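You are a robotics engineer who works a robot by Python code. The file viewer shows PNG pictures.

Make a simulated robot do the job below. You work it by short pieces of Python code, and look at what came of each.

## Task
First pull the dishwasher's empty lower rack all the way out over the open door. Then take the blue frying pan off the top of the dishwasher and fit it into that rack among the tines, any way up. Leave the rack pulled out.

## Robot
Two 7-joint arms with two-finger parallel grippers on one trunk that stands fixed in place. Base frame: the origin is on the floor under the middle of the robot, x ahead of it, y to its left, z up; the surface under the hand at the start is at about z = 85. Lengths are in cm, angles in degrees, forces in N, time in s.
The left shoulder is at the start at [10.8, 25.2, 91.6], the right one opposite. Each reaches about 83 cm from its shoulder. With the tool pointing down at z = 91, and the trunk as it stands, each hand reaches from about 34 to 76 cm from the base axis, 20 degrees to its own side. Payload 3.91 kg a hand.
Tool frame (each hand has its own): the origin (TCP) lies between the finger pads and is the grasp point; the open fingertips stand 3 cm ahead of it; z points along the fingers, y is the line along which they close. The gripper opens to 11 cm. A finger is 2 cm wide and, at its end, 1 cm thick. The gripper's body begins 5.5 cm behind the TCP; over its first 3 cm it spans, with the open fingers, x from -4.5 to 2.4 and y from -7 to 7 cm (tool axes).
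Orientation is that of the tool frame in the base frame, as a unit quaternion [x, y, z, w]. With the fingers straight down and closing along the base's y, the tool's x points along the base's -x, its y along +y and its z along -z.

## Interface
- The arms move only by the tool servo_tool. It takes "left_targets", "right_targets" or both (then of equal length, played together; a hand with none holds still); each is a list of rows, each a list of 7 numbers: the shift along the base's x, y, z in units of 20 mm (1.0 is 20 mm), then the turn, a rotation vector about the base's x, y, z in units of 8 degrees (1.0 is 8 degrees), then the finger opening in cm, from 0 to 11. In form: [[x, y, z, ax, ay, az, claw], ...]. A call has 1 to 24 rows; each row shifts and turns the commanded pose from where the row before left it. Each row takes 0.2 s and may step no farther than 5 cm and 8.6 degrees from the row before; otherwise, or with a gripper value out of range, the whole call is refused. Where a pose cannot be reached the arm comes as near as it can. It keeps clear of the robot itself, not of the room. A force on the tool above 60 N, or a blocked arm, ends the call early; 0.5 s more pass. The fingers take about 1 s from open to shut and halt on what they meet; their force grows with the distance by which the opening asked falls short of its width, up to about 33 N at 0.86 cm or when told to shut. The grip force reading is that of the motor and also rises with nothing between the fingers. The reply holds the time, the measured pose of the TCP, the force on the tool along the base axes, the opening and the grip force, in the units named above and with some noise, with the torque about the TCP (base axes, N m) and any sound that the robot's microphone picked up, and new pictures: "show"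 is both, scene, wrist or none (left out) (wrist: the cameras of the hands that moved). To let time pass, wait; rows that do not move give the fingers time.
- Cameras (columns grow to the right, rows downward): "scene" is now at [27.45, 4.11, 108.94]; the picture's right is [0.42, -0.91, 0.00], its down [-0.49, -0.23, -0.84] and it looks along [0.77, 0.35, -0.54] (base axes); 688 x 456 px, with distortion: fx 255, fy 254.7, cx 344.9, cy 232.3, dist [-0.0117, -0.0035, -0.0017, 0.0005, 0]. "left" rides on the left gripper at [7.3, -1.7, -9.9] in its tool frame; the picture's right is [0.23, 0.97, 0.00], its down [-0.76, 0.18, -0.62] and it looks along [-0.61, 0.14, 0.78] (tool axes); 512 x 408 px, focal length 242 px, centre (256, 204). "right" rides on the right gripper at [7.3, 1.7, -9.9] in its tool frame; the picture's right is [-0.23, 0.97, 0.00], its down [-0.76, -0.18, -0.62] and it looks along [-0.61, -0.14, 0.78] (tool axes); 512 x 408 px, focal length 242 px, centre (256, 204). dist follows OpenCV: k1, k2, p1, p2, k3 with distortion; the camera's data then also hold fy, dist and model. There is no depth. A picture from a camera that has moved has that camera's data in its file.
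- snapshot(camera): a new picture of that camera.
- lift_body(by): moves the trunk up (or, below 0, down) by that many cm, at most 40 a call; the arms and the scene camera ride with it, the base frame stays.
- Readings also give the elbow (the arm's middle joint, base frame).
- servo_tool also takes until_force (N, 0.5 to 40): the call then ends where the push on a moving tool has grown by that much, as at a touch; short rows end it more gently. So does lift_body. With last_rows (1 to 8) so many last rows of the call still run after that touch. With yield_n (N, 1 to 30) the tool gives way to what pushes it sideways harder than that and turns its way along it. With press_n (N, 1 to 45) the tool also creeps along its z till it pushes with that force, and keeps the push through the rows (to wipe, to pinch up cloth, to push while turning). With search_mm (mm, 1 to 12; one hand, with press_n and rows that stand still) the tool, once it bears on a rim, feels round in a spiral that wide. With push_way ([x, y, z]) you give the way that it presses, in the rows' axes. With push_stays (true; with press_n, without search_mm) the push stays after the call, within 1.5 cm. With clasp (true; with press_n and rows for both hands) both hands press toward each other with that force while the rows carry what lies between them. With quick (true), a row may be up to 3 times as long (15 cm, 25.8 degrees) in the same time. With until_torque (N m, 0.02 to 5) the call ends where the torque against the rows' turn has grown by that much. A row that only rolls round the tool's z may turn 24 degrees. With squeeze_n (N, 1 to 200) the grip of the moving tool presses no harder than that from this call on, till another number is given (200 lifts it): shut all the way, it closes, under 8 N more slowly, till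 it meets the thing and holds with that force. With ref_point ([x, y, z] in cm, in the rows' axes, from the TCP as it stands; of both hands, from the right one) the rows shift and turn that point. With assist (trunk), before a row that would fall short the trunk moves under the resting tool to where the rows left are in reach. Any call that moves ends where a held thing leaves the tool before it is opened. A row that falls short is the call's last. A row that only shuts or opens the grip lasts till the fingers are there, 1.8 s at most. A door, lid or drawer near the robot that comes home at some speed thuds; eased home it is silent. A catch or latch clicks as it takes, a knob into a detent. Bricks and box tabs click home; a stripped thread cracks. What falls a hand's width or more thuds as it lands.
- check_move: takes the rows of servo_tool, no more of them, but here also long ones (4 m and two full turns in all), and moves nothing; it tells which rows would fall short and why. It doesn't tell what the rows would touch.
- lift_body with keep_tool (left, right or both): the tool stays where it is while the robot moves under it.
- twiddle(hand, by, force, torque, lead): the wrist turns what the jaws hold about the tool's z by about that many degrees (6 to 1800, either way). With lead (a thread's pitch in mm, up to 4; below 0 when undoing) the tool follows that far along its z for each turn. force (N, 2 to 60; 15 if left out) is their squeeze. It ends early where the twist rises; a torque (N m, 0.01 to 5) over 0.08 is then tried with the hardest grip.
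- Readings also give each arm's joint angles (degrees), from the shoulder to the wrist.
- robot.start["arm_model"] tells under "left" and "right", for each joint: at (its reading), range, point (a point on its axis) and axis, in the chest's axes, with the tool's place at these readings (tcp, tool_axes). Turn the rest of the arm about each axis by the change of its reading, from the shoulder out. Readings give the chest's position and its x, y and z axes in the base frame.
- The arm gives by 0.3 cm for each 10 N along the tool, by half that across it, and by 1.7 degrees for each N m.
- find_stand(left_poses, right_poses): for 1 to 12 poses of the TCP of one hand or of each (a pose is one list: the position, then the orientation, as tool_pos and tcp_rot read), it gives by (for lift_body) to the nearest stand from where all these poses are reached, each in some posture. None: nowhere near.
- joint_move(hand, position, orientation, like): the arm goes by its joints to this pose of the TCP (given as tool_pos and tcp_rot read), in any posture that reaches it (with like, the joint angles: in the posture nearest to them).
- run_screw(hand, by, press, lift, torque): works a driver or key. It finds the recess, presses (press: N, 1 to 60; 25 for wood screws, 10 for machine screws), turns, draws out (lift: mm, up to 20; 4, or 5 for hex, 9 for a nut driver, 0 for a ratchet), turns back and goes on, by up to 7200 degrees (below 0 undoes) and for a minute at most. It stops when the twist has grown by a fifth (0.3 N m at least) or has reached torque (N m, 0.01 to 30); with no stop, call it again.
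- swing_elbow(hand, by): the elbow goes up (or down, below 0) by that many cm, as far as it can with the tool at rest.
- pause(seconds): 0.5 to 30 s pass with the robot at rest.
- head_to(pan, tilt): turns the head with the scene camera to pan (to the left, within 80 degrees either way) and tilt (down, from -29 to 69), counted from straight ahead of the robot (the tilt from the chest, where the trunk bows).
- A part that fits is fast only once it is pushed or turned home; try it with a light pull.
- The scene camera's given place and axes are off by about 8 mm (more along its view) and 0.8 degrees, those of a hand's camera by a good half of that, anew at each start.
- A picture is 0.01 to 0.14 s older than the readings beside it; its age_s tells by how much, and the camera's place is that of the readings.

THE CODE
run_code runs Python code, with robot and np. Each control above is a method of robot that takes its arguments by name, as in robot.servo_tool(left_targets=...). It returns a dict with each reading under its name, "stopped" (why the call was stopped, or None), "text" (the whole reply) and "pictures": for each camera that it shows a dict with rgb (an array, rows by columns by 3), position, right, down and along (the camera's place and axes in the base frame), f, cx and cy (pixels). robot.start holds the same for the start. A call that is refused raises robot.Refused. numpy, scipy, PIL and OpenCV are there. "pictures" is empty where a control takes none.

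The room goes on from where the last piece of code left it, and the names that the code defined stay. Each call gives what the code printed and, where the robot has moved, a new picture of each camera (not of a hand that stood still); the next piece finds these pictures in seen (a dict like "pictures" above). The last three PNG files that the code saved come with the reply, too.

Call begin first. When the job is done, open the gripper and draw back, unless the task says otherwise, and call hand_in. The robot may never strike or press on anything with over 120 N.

Request:
begin()

```text
The code runs in /workdir/runs/start0.
clock: 0.0
left_tool_pos: [37.16, 46.74, 103.83]
left_tcp_rot: [-0.001, 1.0, 0.0, -0.001]
left_contact_force: [-0.3, -0.3, 0.0]
left_ft_torque: [-0.05, -0.01, 0.01]
left_width: 11.0
left_finger_force: 0.0
left_joint angles: [49.7, 117.8, 23.4, 99.0, 125.9, -114.7, 20.7]
left_elbow: [10.71, 54.37, 108.11]
right_tool_pos: [49.73, 0.63, 108.23]
right_tcp_rot: [0.0, 1.0, 0.0, -0.001]
right_contact_force: [-0.6, -0.3, 0.0]
right_ft_torque: [0.0, 0.04, 0.02]
right_width: 10.96
right_finger_force: 0.0
right_joint angles: [169.1, 1.8, -83.0, 58.4, -58.5, 115.2, -113.8]
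right_elbow: [36.72, -23.53, 112.55]
trunk travel left (down, up): [-17.7, 33.8]
chest position: [9.28, 0.02, 92.99]
chest axes: [[0.7622, 0.0001, -0.6474], [-0.0002, 1.0, 0.0], [0.6474, 0.0001, 0.7622]]
head pan, tilt: [24.8, 32.5]
at 0 s; pictures: scene, right, left
```

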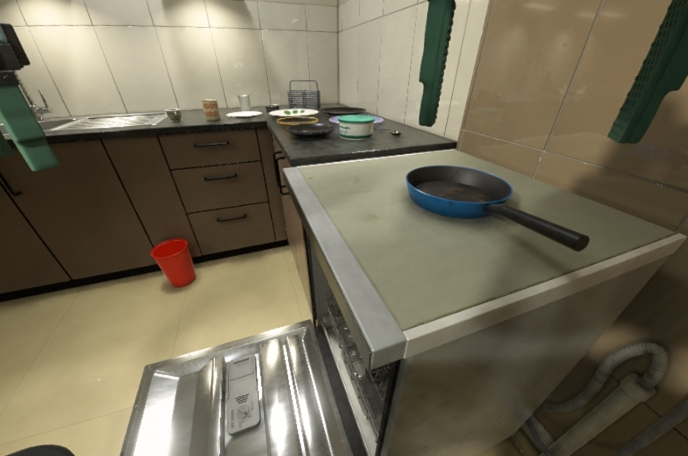

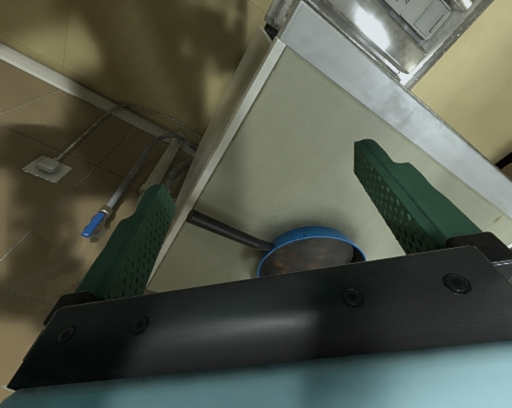

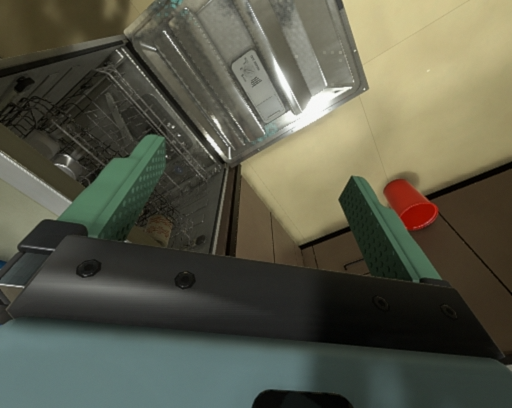

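```python
import numpy as np, cv2, json
from PIL import Image
print(robot.start.keys())
for k,v in robot.start.items():
    if k not in('pictures','text'): print(k, v)
for c,p in robot.start['pictures'].items():
    print(c,{k:(v if k!='rgb' else v.shape) for k,v in p.items()})
    Image.fromarray(p['rgb']).resize((p['rgb'].shape[1]*2,p['rgb'].shape[0]*2),Image.LANCZOS).save(f'{c}0.png')
```

```text
dict_keys(['stopped', 'text', 'clock', 'left_tool_pos', 'left_tcp_rot', 'left_contact_force', 'left_ft_torque', 'left_width', 'left_finger_force', 'left_joint angles', 'left_elbow', 'right_tool_pos', 'right_tcp_rot', 'right_contact_force', 'right_ft_torque', 'right_width', 'right_finger_force', 'right_joint angles', 'right_elbow', 'trunk travel left (down, up)', 'chest position', 'chest axes', 'head pan, tilt', 'pictures', 'arm_model'])
stopped None
clock 0.0
left_tool_pos [37.16, 46.74, 103.83]
left_tcp_rot [-0.001, 1.0, 0.0, -0.001]
left_contact_force [-0.3, -0.3, 0.0]
left_ft_torque [-0.05, -0.01, 0.01]
left_width 11.0
left_finger_force 0.0
left_joint angles [49.7, 117.8, 23.4, 99.0, 125.9, -114.7, 20.7]
left_elbow [10.71, 54.37, 108.11]
right_tool_pos [49.73, 0.63, 108.23]
right_tcp_rot [0.0, 1.0, 0.0, -0.001]
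right_contact_force [-0.6, -0.3, 0.0]
right_ft_torque [0.0, 0.04, 0.02]
right_width 10.96
right_finger_force 0.0
right_joint angles [169.1, 1.8, -83.0, 58.4, -58.5, 115.2, -113.8]
right_elbow [36.72, -23.53, 112.55]
trunk travel left (down, up) [-17.7, 33.8]
chest position [9.28, 0.02, 92.99]
chest axes [[0.7622, 0.0001, -0.6474], [-0.0002, 1.0, 0.0], [0.6474, 0.0001, 0.7622]]
head pan, tilt [24.8, 32.5]
arm_model {'left': {'at': [49.75, 117.83, 23.37, 98.96, 125.87, -114.72, 20.71], 'range': [[-66.0, 170.0], [-23.0, 147.0], [-147.0, 147.0], [2.0, 144.0], [-164.0, 164.0], [-115.0, 115.0], [-172.0, 172.0]], 'point': [[2.0, 18.2, 0.0], [2.0, 25.2, 0.0], [-1.56, 34.03, 3.01], [-8.88, 54.07, 12.82], [-6.08, 53.46, 22.69], [1.79, 46.76, 40.84], [5.35, 46.76, 36.65]], 'axis': [[0.0, -1.0, 0.0], [0.6462, 0.0, 0.7632], [0.3564, -0.8843, -0.3017], [0.8759, 0.4286, -0.2218], [-0.3769, 0.3207, -0.869], [-0.269, -0.9356, -0.2286], [-0.6475, 0.0, 0.7621]], 'slides': [False, False, False, False, False, False, False], 'tcp': [14.09, 46.76, 26.36], 'tool_axes': [[-0.7621, -0.0006, -0.6475], [-0.0005, 1.0, -0.0004], [0.6475, 0.0, -0.7621]]}, 'right': {'at': [169.12, 1.81, -83.02, 58.44, -58.52, 115.16, -113.75], 'range': [[-66.0, 170.0], [-23.0, 147.0], [-147.0, 147.0], [2.0, 144.0], [-164.0, 164.0], [-115.0, 115.0], [-172.0, 172.0]], 'point': [[2.0, -18.2, 0.0], [2.0, -25.2, 0.0], [3.88, -25.52, 9.8], [7.94, -23.28, 32.83], [8.62, -16.77, 40.75], [8.67, 0.55, 52.44], [12.23, 0.54, 48.25]], 'axis': [[0.0, -1.0, 0.0], [0.982, 0.0, -0.1888], [0.1887, -0.0316, 0.9815], [-0.9755, -0.1214, 0.1836], [0.0022, 0.8288, 0.5595], [-0.6972, 0.4024, -0.5933], [0.648, -0.0005, -0.7617]], 'slides': [False, False, False, False, False, False, False], 'tcp': [20.98, 0.54, 37.97], 'tool_axes': [[-0.7617, -0.0004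, -0.648], [0.0, 1.0, -0.0006], [0.648, -0.0005, -0.7617]]}}
scene {'position': array([ 27.45,   4.11, 108.94]), 'right': array([ 0.4191, -0.9079,  0.    ]), 'down': array([-0.4884, -0.2255, -0.843 ]), 'along': array([ 0.7654,  0.3533, -0.5379]), 'f': 255.0, 'cx': 344.9, 'cy': 232.3, 'fy': 254.7, 'dist': array([-0.0117, -0.0035, -0.0017,  0.0005,  0.    ]), 'model': 'radial', 'age_s': 0.1, 'rgb': (456, 688, 3)}
right {'position': array([ 42.51,   2.2 , 118.23]), 'right': array([2.270e-01, 9.739e-01, 1.000e-04]), 'down': array([ 0.7601, -0.1773,  0.6251]), 'along': array([ 0.6088, -0.1418, -0.7805]), 'f': 241.9, 'cx': 256.0, 'cy': 204.0, 'age_s': 0.107, 'rgb': (408, 512, 3)}
left {'position': array([ 29.78,  45.12, 113.8 ]), 'right': array([-2.285e-01,  9.736e-01,  6.000e-04]), 'down': array([0.7618, 0.1784, 0.6228]), 'along': array([ 0.6062,  0.1427, -0.7824]), 'f': 241.9, 'cx': 256.0, 'cy': 204.0, 'age_s': 0.089, 'rgb': (408, 512, 3)}
at 0 s; pictures: scene0.png, right0.png, left0.png
```

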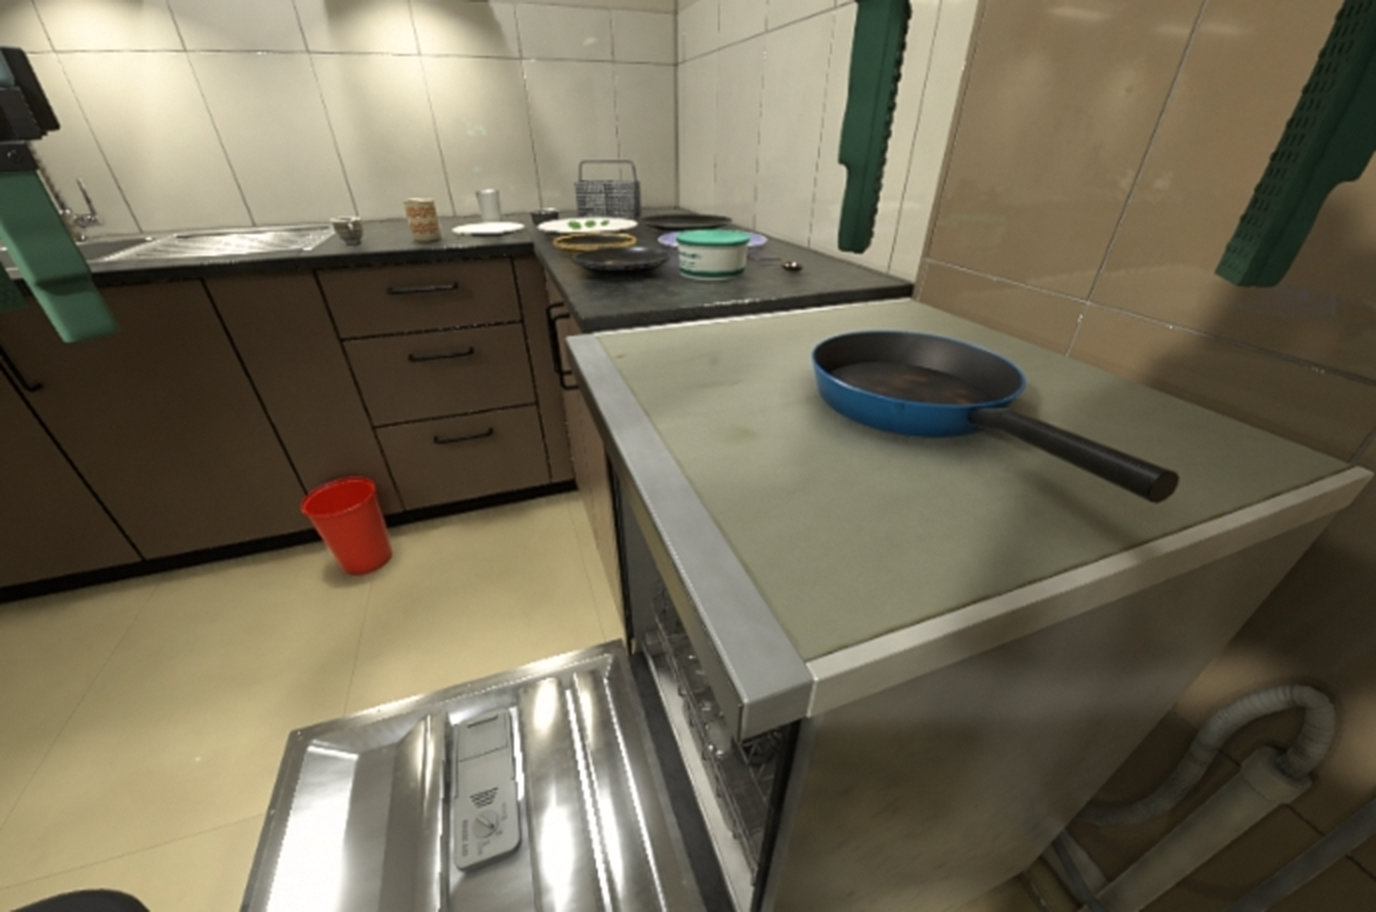

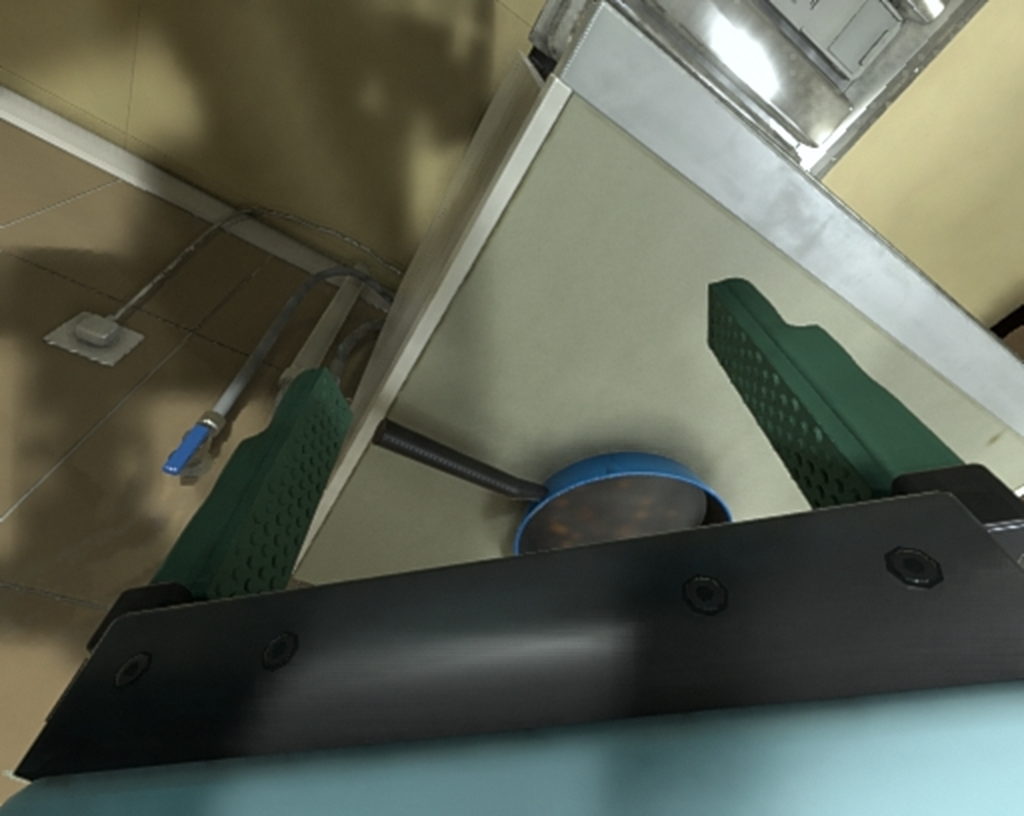

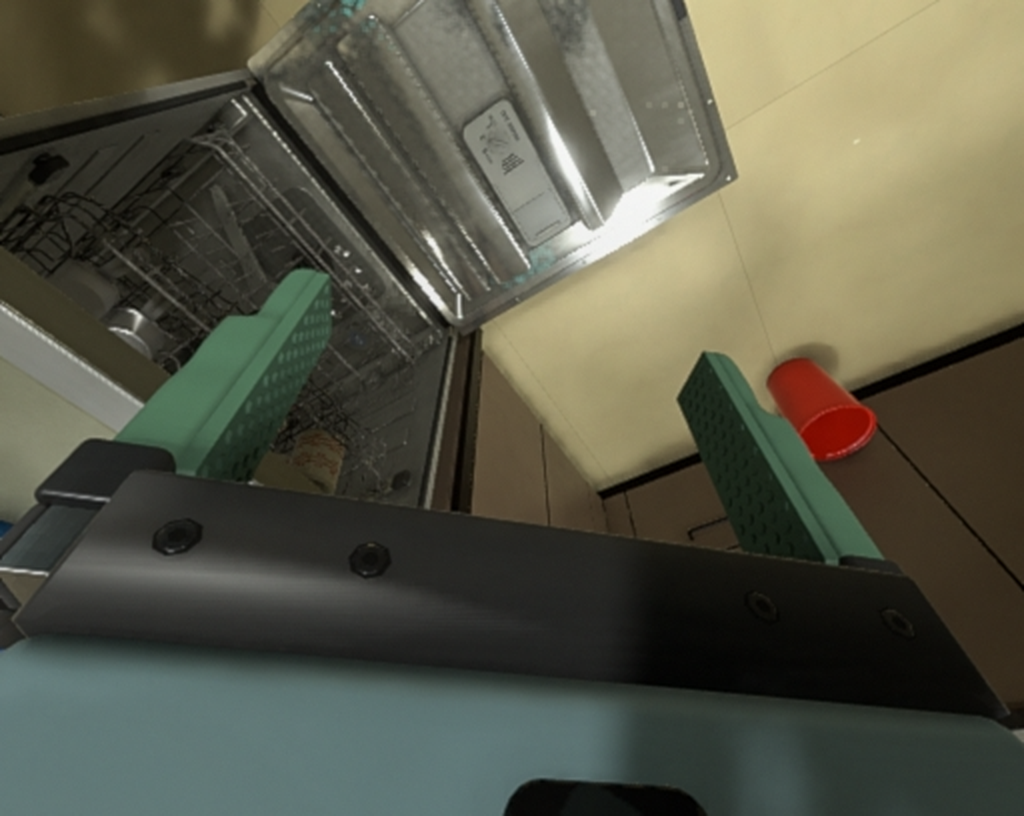

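```python
from scipy.spatial.transform import Rotation as Rot
np.set_printoptions(precision=2,suppress=True,linewidth=150)
def ray(p,u,v):
    if 'dist' in p and p.get('dist') is not None:
        K=np.array([[p['f'],0,p['cx']],[0,p.get('fy',p['f']),p['cy']],[0,0,1]])
        x,y=cv2.undistortPoints(np.array([[[u,v]]],float),K,np.array(p['dist'],float))[0,0]
    else:
        x,y=(u-p['cx'])/p['f'],(v-p['cy'])/p['f']
    d=x*np.array(p['right'])+y*np.array(p['down'])+np.array(p['along'])
    return np.array(p['position'],float),d/np.linalg.norm(d)
def onz(p,u,v,z):
    o,d=ray(p,u,v); return o+d*(z-o[2])/d[2]
def onplane(p,u,v,p0,n):
    o,d=ray(p,u,v); return o+d*np.dot(np.array(p0)-o,n)/np.dot(d,n)
def proj(p,X):
    X=np.atleast_2d(np.array(X,float))-np.array(p['position'])
    x=X@np.array(p['right']);y=X@np.array(p['down']);z=X@np.array(p['along'])
    x=x/z;y=y/z
    if p.get('dist') is not None:
        k1,k2,p1,p2,k3=p['dist'];r2=x*x+y*y;s=1+k1*r2+k2*r2**2+k3*r2**3
        x,y=x*s+2*p1*x*y+p2*(r2+2*x*x),y*s+p1*(r2+2*y*y)+2*p2*x*y
    return np.stack([p['cx']+p['f']*x,p['cy']+p.get('fy',p['f'])*y],1)
def tri(*obs):
    A=np.zeros((3,3));b=np.zeros(3);rs=[]
    for p,u,v in obs:
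        o,d=ray(p,u,v);M=np.eye(3)-np.outer(d,d);A+=M;b+=M@o;rs.append((o,d))
    X=np.linalg.solve(A,b)
    return X,[round(float(np.linalg.norm(np.cross(X-o,d))),2) for o,d in rs]
P0=robot.start['pictures']
S,R0,L0=P0['scene'],P0['right'],P0['left']
print('top near front corner', tri((S,404,332),(R0,285,45)))
for n,(u,v) in dict(nearfront=(372,351),nf2=(404,332),nearback=(684,235),farfront=(284,168),farback=(455,149)).items():
    print(n,onz(S,u,v,85))
print('door far tip',tri((S,145.5,365),(L0,368,89)))
print('door far hinge',tri((S,311,321),(L0,232,166)))
print('handle end',tri((S,581,243),(R0,190,216)))
print('handle root',tri((S,490,208),(R0,270,247)))
print('bucket',tri((S,184,285),(L0,395,181)))
```

```text
top near front corner (array([46.4 ,  5.21, 84.33]), [0.41, 0.41])
nearfront [42.37  7.98 85.  ]
nf2 [45.92  5.58 85.  ]
nearback [ 85.54 -34.98  85.  ]
farfront [85.52 50.31 85.  ]
farback [128.55   7.25  85.  ]
door far tip (array([42.11, 88.39, 22.01]), [0.56, 0.56])
door far hinge (array([85.42, 47.02, 18.53]), [0.46, 0.46])
handle end (array([ 64.19, -12.75,  90.44]), [0.45, 0.45])
handle root (array([77.87, -3.02, 86.98]), [0.24, 0.24])
bucket (array([ 85.39, 136.86,   1.32]), [1.66, 1.66])
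at 0 s; pictures: none, as the robot has not moved
```

```python
def save(p,name,k=2,box=None):
    im=Image.fromarray(p['rgb'])
    if box: im=im.crop(box)
    im.resize((int(im.size[0]*k),int(im.size[1]*k)),Image.LANCZOS).save(name+'.png')
r=robot.head_to(pan=45,tilt=60)
print(r['text'])
S1=r['pictures']['scene']; save(S1,'s1')
```

```text
clock: 1.0
left_tool_pos: [37.17, 46.74, 103.83]
left_tcp_rot: [-0.001, 1.0, 0.0, -0.001]
left_contact_force: [0.7, -0.1, -0.8]
left_ft_torque: [0.01, 0.01, -0.01]
left_width: 11.0
left_finger_force: 0.1
left_joint angles: [49.7, 117.8, 23.4, 99.0, 125.9, -114.7, 20.7]
left_elbow: [10.71, 54.37, 108.11]
right_tool_pos: [49.74, 0.61, 108.23]
right_tcp_rot: [0.0, 1.0, 0.0, -0.001]
right_contact_force: [0.3, 0.0, 0.4]
right_ft_torque: [-0.01, -0.01, -0.04]
right_width: 10.96
right_finger_force: 0.2
right_joint angles: [169.1, 1.8, -83.0, 58.4, -58.5, 115.2, -113.8]
right_elbow: [36.72, -23.53, 112.55]
trunk travel left (down, up): [-17.7, 33.8]
chest position: [9.28, 0.02, 92.99]
chest axes: [[0.7622, 0.0, -0.6474], [0.0, 1.0, 0.0], [0.6474, 0.0, 0.7622]]
head pan, tilt: [24.8, 32.5]
cut short: leg 1
at 1 s; pictures: scene, s1.png
```

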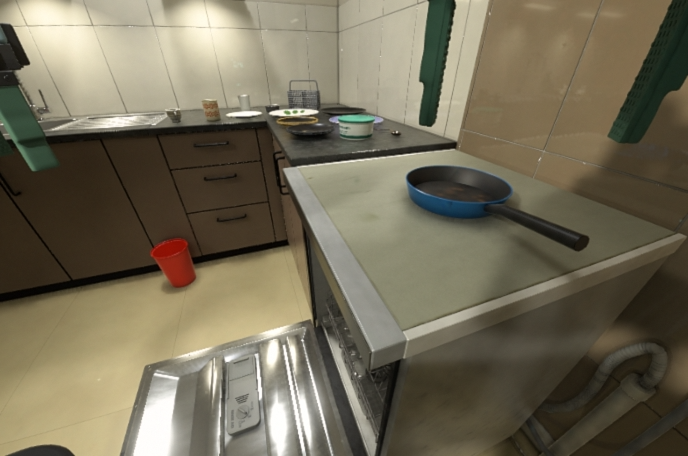

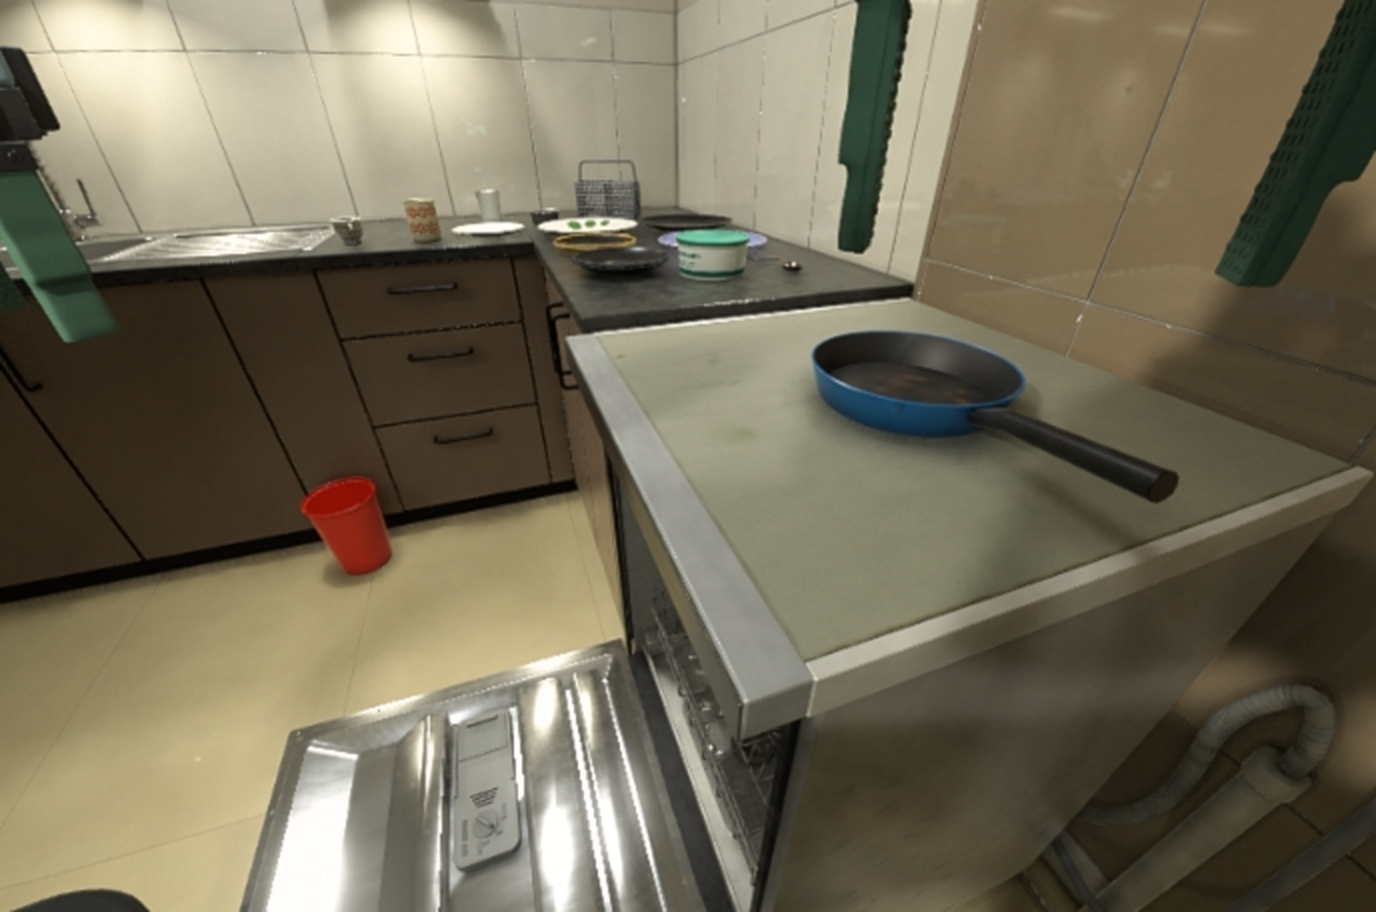

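```python
print(r['stopped'], [k for k in r.keys()])
r=robot.head_to(pan=45,tilt=35)
print(r['text'])
S1=r['pictures']['scene']; print({k:v for k,v in S1.items() if k!='rgb'})
```

```text
None ['stopped', 'text', 'clock', 'left_tool_pos', 'left_tcp_rot', 'left_contact_force', 'left_ft_torque', 'left_width', 'left_finger_force', 'left_joint angles', 'left_elbow', 'right_tool_pos', 'right_tcp_rot', 'right_contact_force', 'right_ft_torque', 'right_width', 'right_finger_force', 'right_joint angles', 'right_elbow', 'trunk travel left (down, up)', 'chest position', 'chest axes', 'head pan, tilt', 'cut short', 'pictures']
clock: 2.2
left_tool_pos: [37.17, 46.74, 103.83]
left_tcp_rot: [-0.001, 1.0, 0.0, -0.001]
left_contact_force: [0.2, -0.1, -0.2]
left_ft_torque: [0.01, -0.01, 0.0]
left_width: 11.0
left_finger_force: 0.0
left_joint angles: [49.7, 117.8, 23.4, 99.0, 125.9, -114.7, 20.7]
left_elbow: [10.71, 54.37, 108.11]
right_tool_pos: [49.73, 0.62, 108.23]
right_tcp_rot: [0.0, 1.0, 0.0, -0.001]
right_contact_force: [-0.6, 0.0, 0.1]
right_ft_torque: [0.0, 0.01, 0.0]
right_width: 10.96
right_finger_force: 0.2
right_joint angles: [169.1, 1.8, -83.0, 58.4, -58.5, 115.2, -113.8]
right_elbow: [36.72, -23.53, 112.55]
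trunk travel left (down, up): [-17.7, 33.8]
chest position: [9.28, 0.02, 92.99]
chest axes: [[0.7622, 0.0, -0.6474], [0.0, 1.0, 0.0], [0.6474, 0.0, 0.7622]]
head pan, tilt: [44.9, 34.9]
{'position': array([ 25.39,   6.82, 108.54]), 'right': array([ 0.71, -0.71,  0.  ]), 'down': array([-0.41, -0.4 , -0.82]), 'along': array([ 0.58,  0.58, -0.57]), 'f': 255.0, 'cx': 344.9, 'cy': 232.3, 'fy': 254.7, 'dist': array([-0.01, -0.  , -0.  ,  0.  ,  0.  ]), 'model': 'radial', 'age_s': 0.105}
at 2 s; pictures: scene
```

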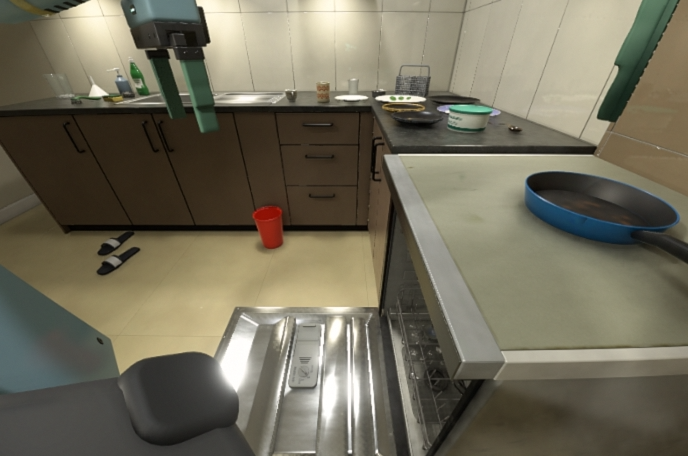

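```python
save(S1,'s1')
r=robot.head_to(pan=45,tilt=48)
print(r['head pan, tilt'], r.get('cut short'))
S2=r['pictures']['scene']; save(S2,'s2')
A=np.array([1,1,0])/2**.5; O=np.array([-1,1,0])/2**.5; Z=np.array([0,0,1.])
C0=np.array([43.5,7.0,0])
def W(a,o,z): return C0+a*A+o*O+z*Z
def D(X):
    X=np.array(X)-C0
    return np.array([X@A,X@O,X[2]])
def Q(zdir,ydir):
    z=np.array(zdir,float);z/=np.linalg.norm(z);y=np.array(ydir,float);y=y-z*(y@z);y/=np.linalg.norm(y)
    return Rot.from_matrix(np.stack([np.cross(y,z),y,z],1)).as_quat()
for a in (15,30):
  for z in (30,35,40):
    for tilt in (0,30,45):
        t=np.radians(tilt)
        zd=-Z*np.cos(t)-O*np.sin(t)
        q=Q(zd,O)
        res=robot.find_stand(left_poses=[list(W(a,-3,z))+list(q)])
        print(a,z,tilt,res['text'][:100].replace('\n',' | '))
```

```text
[44.9, 34.9] leg 1
15 30 0 by: -10.0
15 30 30 by: -10.0
15 30 45 by: -10.0
15 35 0 by: -10.0
15 35 30 by: -10.0
15 35 45 by: -10.0
15 40 0 by: -10.0
15 40 30 by: -10.0
15 40 45 by: -10.0
30 30 0 by: None
30 30 30 by: -10.0
30 30 45 by: -10.0
30 35 0 by: -10.0
30 35 30 by: -10.0
30 35 45 by: -10.0
30 40 0 by: -10.0
30 40 30 by: -10.0
30 40 45 by: -10.0
at 3 s; pictures: scene, s1.png, s2.png
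```

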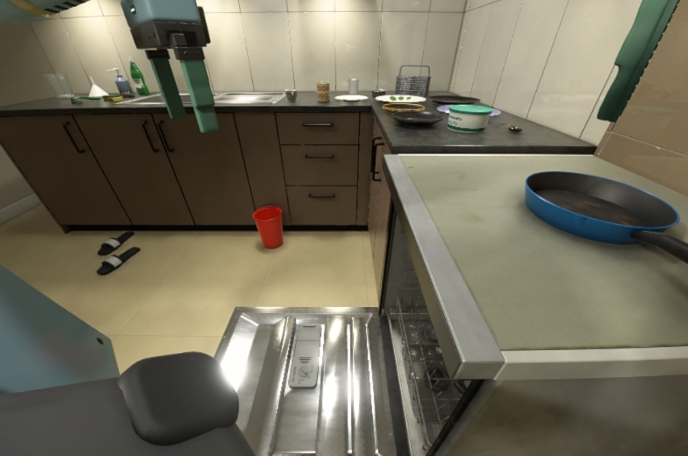

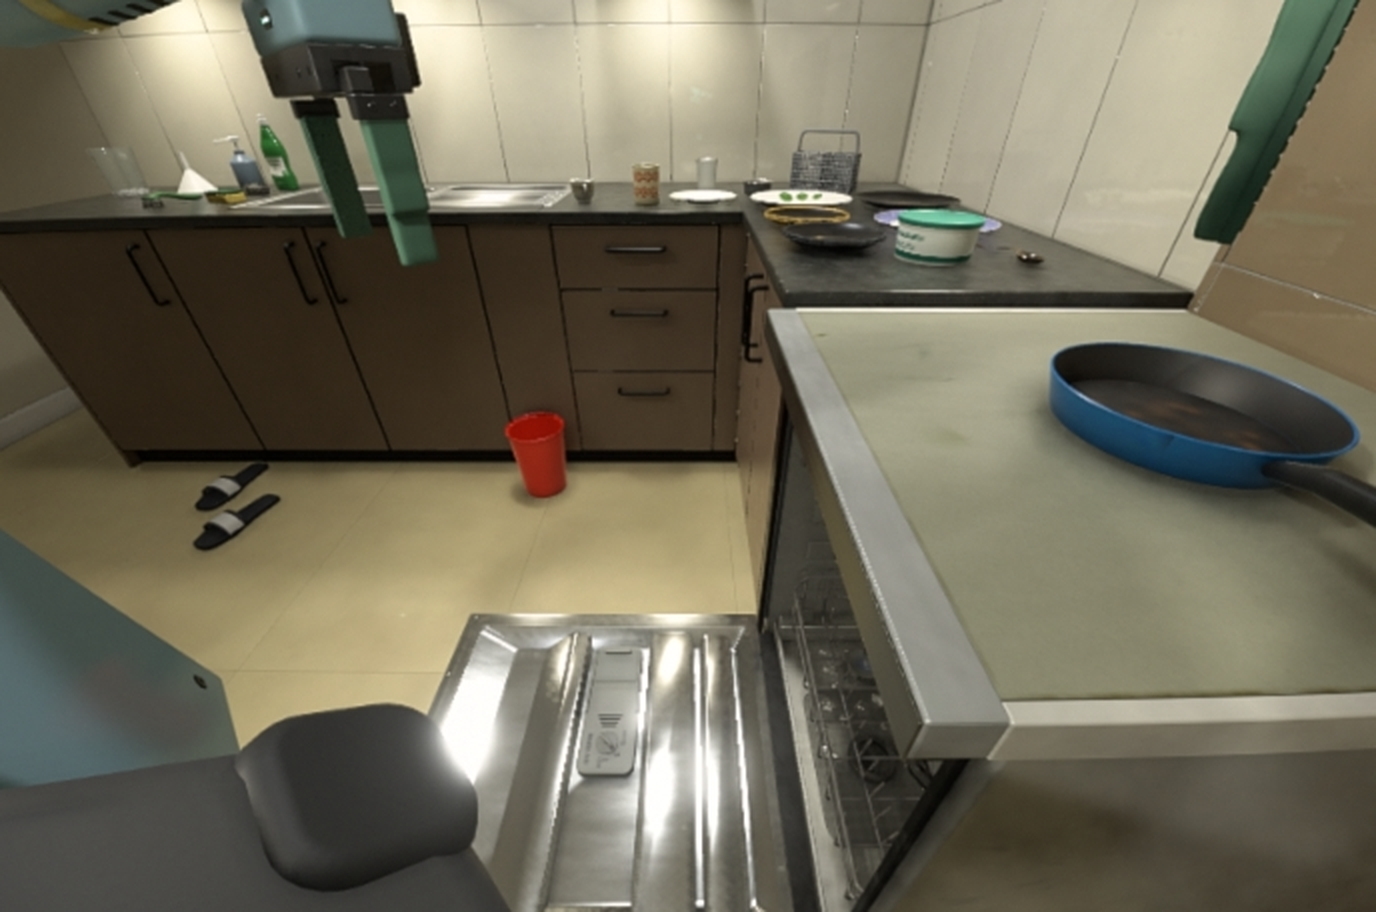

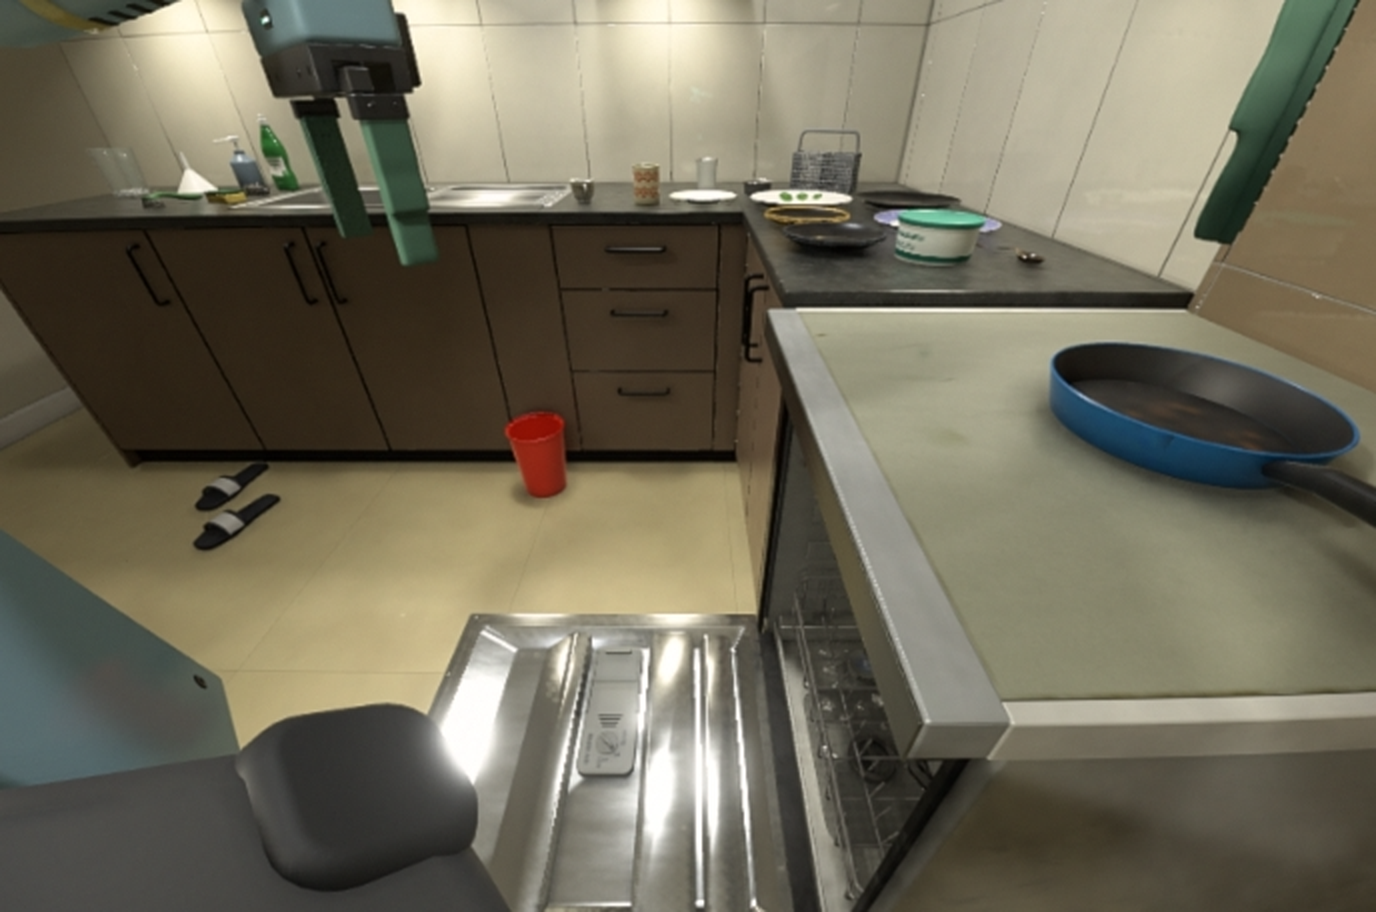

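```python
last=r
def upd(r):
    global last
    if 'left_tool_pos' in r: last=r
    return r
def pose(h): return np.array(last[h+'_tool_pos'],float), Rot.from_quat(last[h+'_tcp_rot'])
def mkrows(p0,R0,p1,R1,g,step=3.0,astep=6.0,n=None):
    dp=np.array(p1,float)-p0; rv=(R1*R0.inv()).as_rotvec(degrees=True)
    if n is None: n=max(1,int(np.ceil(max(np.linalg.norm(dp)/step,np.linalg.norm(rv)/astep))))
    return [[float(x) for x in list(dp/n/2)+list(rv/n/8)+[g]] for _ in range(n)]
def toR(q): return q if isinstance(q,Rot) else Rot.from_quat(q)
def st(r=None,hs=('left',)):
    r=r or last
    for h in hs:
        p=np.array(r[h+'_tool_pos']);M=Rot.from_quat(r[h+'_tcp_rot']).as_matrix()
        F=np.array(r[h+'_contact_force'])
        print(h,'pos',p,'D',D(p),'zdirD',np.array([M[:,2]@A,M[:,2]@O,M[2,2]]),'ydirD',np.array([M[:,1]@A,M[:,1]@O,M[2,1]]))
        print('   F(a,o,z)',np.array([F@A,F@O,F[2]]),'T',r[h+'_ft_torque'],'w',r[h+'_width'],'gf',r[h+'_finger_force'],'q',r[h+'_joint angles'],'elbowD',D(r[h+'_elbow']))
    ex=[l for l in r['text'].split('\n') if not l.startswith(('left_','right_','chest','head','trunk','clock'))]
    print('   t',r['clock'],'stopped',r['stopped'],ex)
def go(h,p1,q1=None,g=None,step=3.0,astep=6.0,verbose=True,**kw):
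    p0,R0=pose(h); R1=R0 if q1 is None else toR(q1)
    if g is None: g=GR[h]
    GR[h]=g
    rows=mkrows(p0,R0,p1,R1,g,step,astep)
    for i in range(0,len(rows),24):
        r=upd(robot.servo_tool(**{h+'_targets':rows[i:i+24]},**kw))
        if r['stopped']: break
    if verbose: st(r,(h,))
    return r
def chk(h,wps,g=11):
    p0,R0=pose(h);rows=[]
    for p1,q1 in wps:
        R1=toR(q1); rv=(R1*R0.inv()).as_rotvec(degrees=True)
        n=max(1,min(24//len(wps),int(np.ceil(np.linalg.norm(np.array(p1)-p0)/5))))
        rows+=mkrows(p0,R0,p1,R1,g,n=n);p0=np.array(p1);R0=R1
    print(robot.check_move(**{h+'_targets':rows})['text'])
GR={'left':11,'right':11}
AM=robot.start['arm_model']
def fk(h,q,chest=None):
    m=AM[h]
    cp,ca=chest if chest is not None else (np.array(last['chest position']),np.array(last['chest axes']).T)
    Rm=np.eye(3);t=np.zeros(3);pts=[]
    for i in range(7):
        pt=np.array(m['point'][i]);ax=np.array(m['axis'][i]);ax=ax/np.linalg.norm(ax)
        pts.append(Rm@pt+t)
        Ri=Rot.from_rotvec(ax*np.radians(q[i]-m['at'][i])).as_matrix()
        t=t+Rm@(pt-Ri@pt);Rm=Rm@Ri
    tcp=Rm@np.array(m['tcp'])+t; T=Rm@np.array(m['tool_axes']).T
    return cp+ca@tcp, ca@T, np.array([cp+ca@p for p in pts])
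p,T,pts=fk('left',last['left_joint angles']);print(p,T,pts)
t=np.radians(20)
qv=Q(-Z*np.cos(t)-O*np.sin(t),A)
chk('left',[(W(28,28,85),Q(-Z,A)),(W(28,25,62),qv)])
```

```text
[ 37.09  46.75 103.93] [[-1.  0. -0.]
 [ 0.  1. -0.]
 [ 0. -0. -1.]] [[ 10.8   18.22  91.7 ]
 [ 10.8   25.22  91.7 ]
 [ 10.04  34.05  96.29]
 [ 10.83  54.1  108.5 ]
 [ 19.36  53.48 114.2 ]
 [ 37.1   46.77 122.93]
 [ 37.1   46.76 117.43]]
every row is in reach
at 3 s; pictures: scene
```

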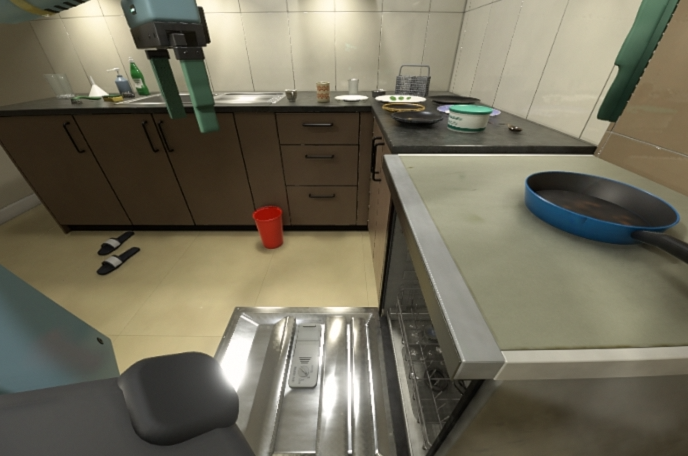

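```python
go('left',W(28,28,85),Q(-Z,A))
go('left',W(28,25,62),qv)
L1=robot.snapshot(camera='left')['pictures']['left']; save(L1,'l1',2.5)
```

```text
left pos [43.38 46.62 85.06] D [27.93 28.1  85.06] zdirD [-0.01 -0.   -1.  ] ydirD [ 1.   -0.   -0.01]
   F(a,o,z) [ 0.07 -0.64  0.5 ] T [0.03, 0.01, 0.01] w 11.0 gf 0.1 q [37.5, 108.1, 11.9, 111.4, 110.3, -91.4, -21.0] elbowD [ 14.46  55.71 102.07]
   t 5.3 stopped None ["left joints allow a turn about the tool's z of: [150.0, -220.0]"]
left pos [45.57 44.28 61.76] D [27.82 24.9  61.76] zdirD [ 0.   -0.34 -0.94] ydirD [ 1.   -0.    0.01]
   F(a,o,z) [-0.07  0.92  0.4 ] T [-0.01, 0.0, -0.01] w 11.0 gf 0.1 q [43.4, 89.6, -24.4, 113.8, 88.5, -51.8, -23.6] elbowD [15.5  57.49 90.48]
   t 7.3 stopped None ["left joints allow a turn about the tool's z of: [150.0, -190.0]"]
at 7 s; pictures: scene, left, l1.png
```

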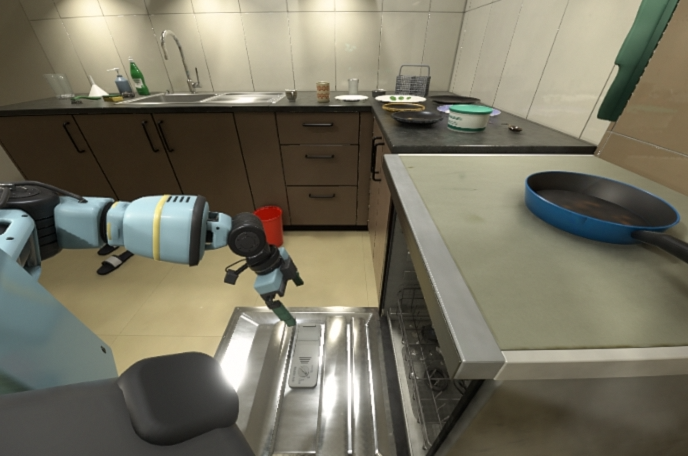

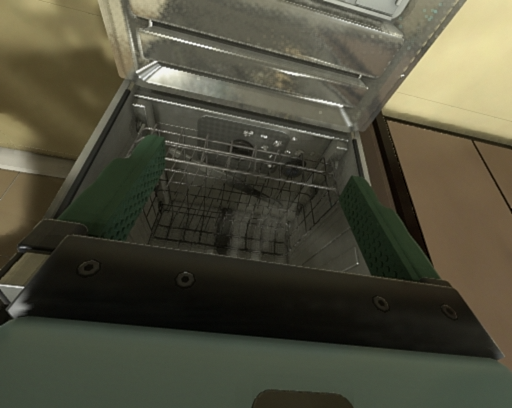

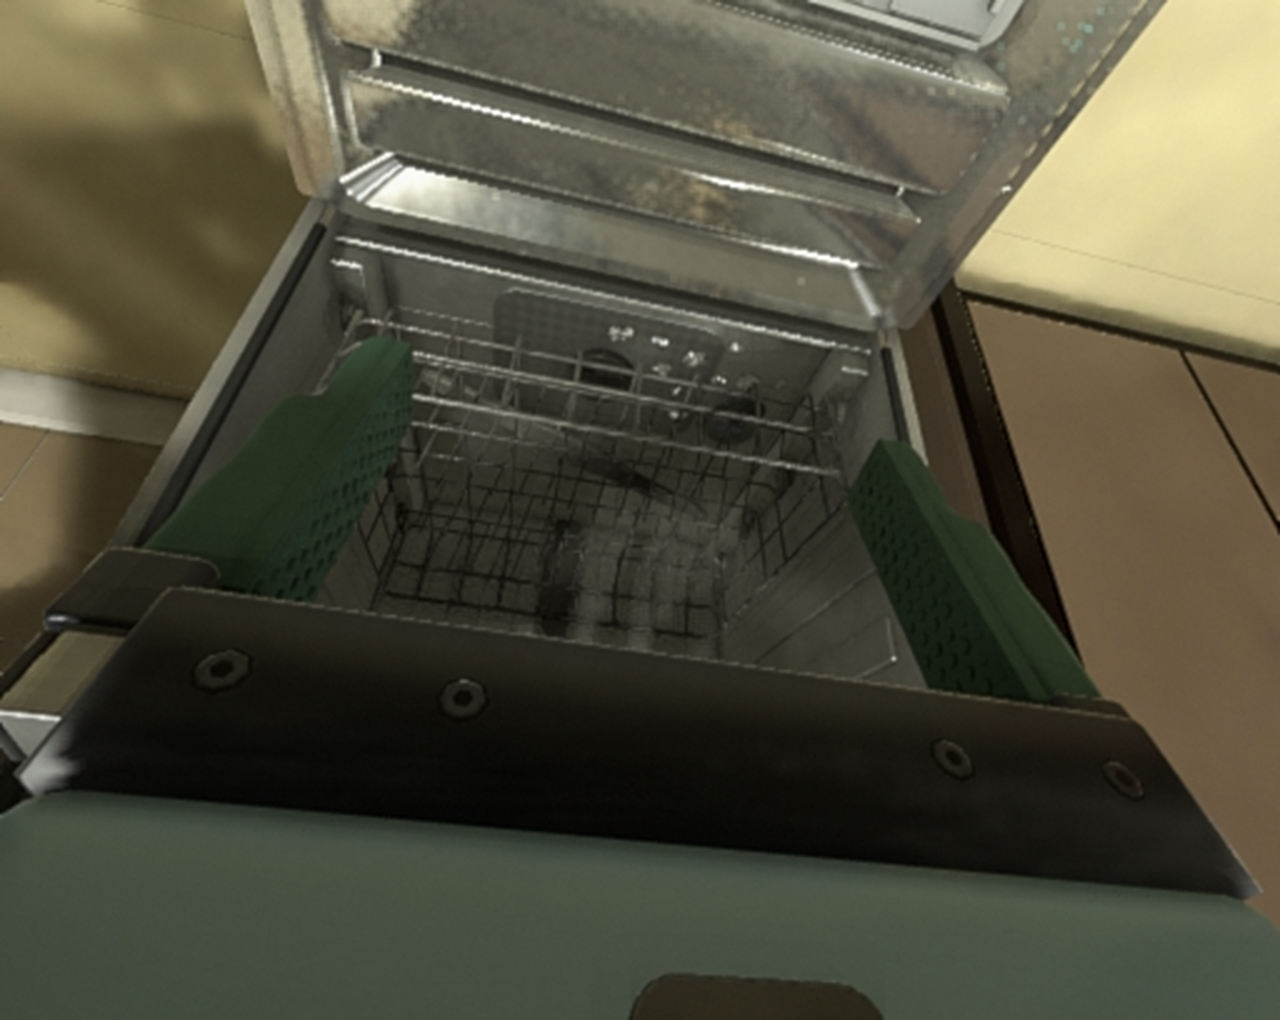

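```python
def snap(c): return robot.snapshot(camera=c)['pictures'][c]
def saveup(p,name,k=2.5,box=None,gain=1.0,gamma=1.0):
    im=p['rgb'].astype(float)/255
    im=np.clip(im*gain,0,1)**gamma
    im=Image.fromarray((im*255).astype(np.uint8))
    if box: im=im.crop(box)
    im.resize((int(im.size[0]*k),int(im.size[1]*k)),Image.BICUBIC).save(name+'.png')
def qt(deg,y=A):
    t=np.radians(deg); return Q(-Z*np.cos(t)-O*np.sin(t),y)
chk('left',[(W(26,22,48),qt(55))])
go('left',W(26,22,48),qt(55))
L2=snap('left'); saveup(L2,'l2',2.5,gamma=0.7)
go('left',W(26,12,52),qt(15))
L3=snap('left'); saveup(L3,'l3',2.5,gamma=0.7)
```

```text
every row is in reach
left pos [46.54 41.14 48.21] D [26.29 21.99 48.21] zdirD [ 0.   -0.82 -0.57] ydirD [ 1.  0. -0.]
   F(a,o,z) [-0.28 -1.13 -0.3 ] T [-0.03, 0.02, 0.01] w 11.0 gf 0.0 q [25.3, 62.4, -16.5, 91.7, 127.2, -30.0, -87.4] elbowD [ 9.35 57.52 75.28]
   t 8.9 stopped None ["left joints allow a turn about the tool's z of: [90.0, -280.0]"]
left pos [53.28 33.92 51.89] D [25.95 12.12 51.89] zdirD [ 0.   -0.26 -0.97] ydirD [1. 0. 0.]
   F(a,o,z) [0.07 0.07 1.1 ] T [0.0, 0.01, -0.02] w 11.0 gf 0.0 q [74.1, 57.7, -52.5, 99.1, 64.6, -66.9, -11.9] elbowD [17.63 46.31 76.41]
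   t 10.7 stopped None ["left joints allow a turn about the tool's z of: [160.0, -260.0]"]
at 11 s; pictures: scene, left, l2.png, l3.png
```

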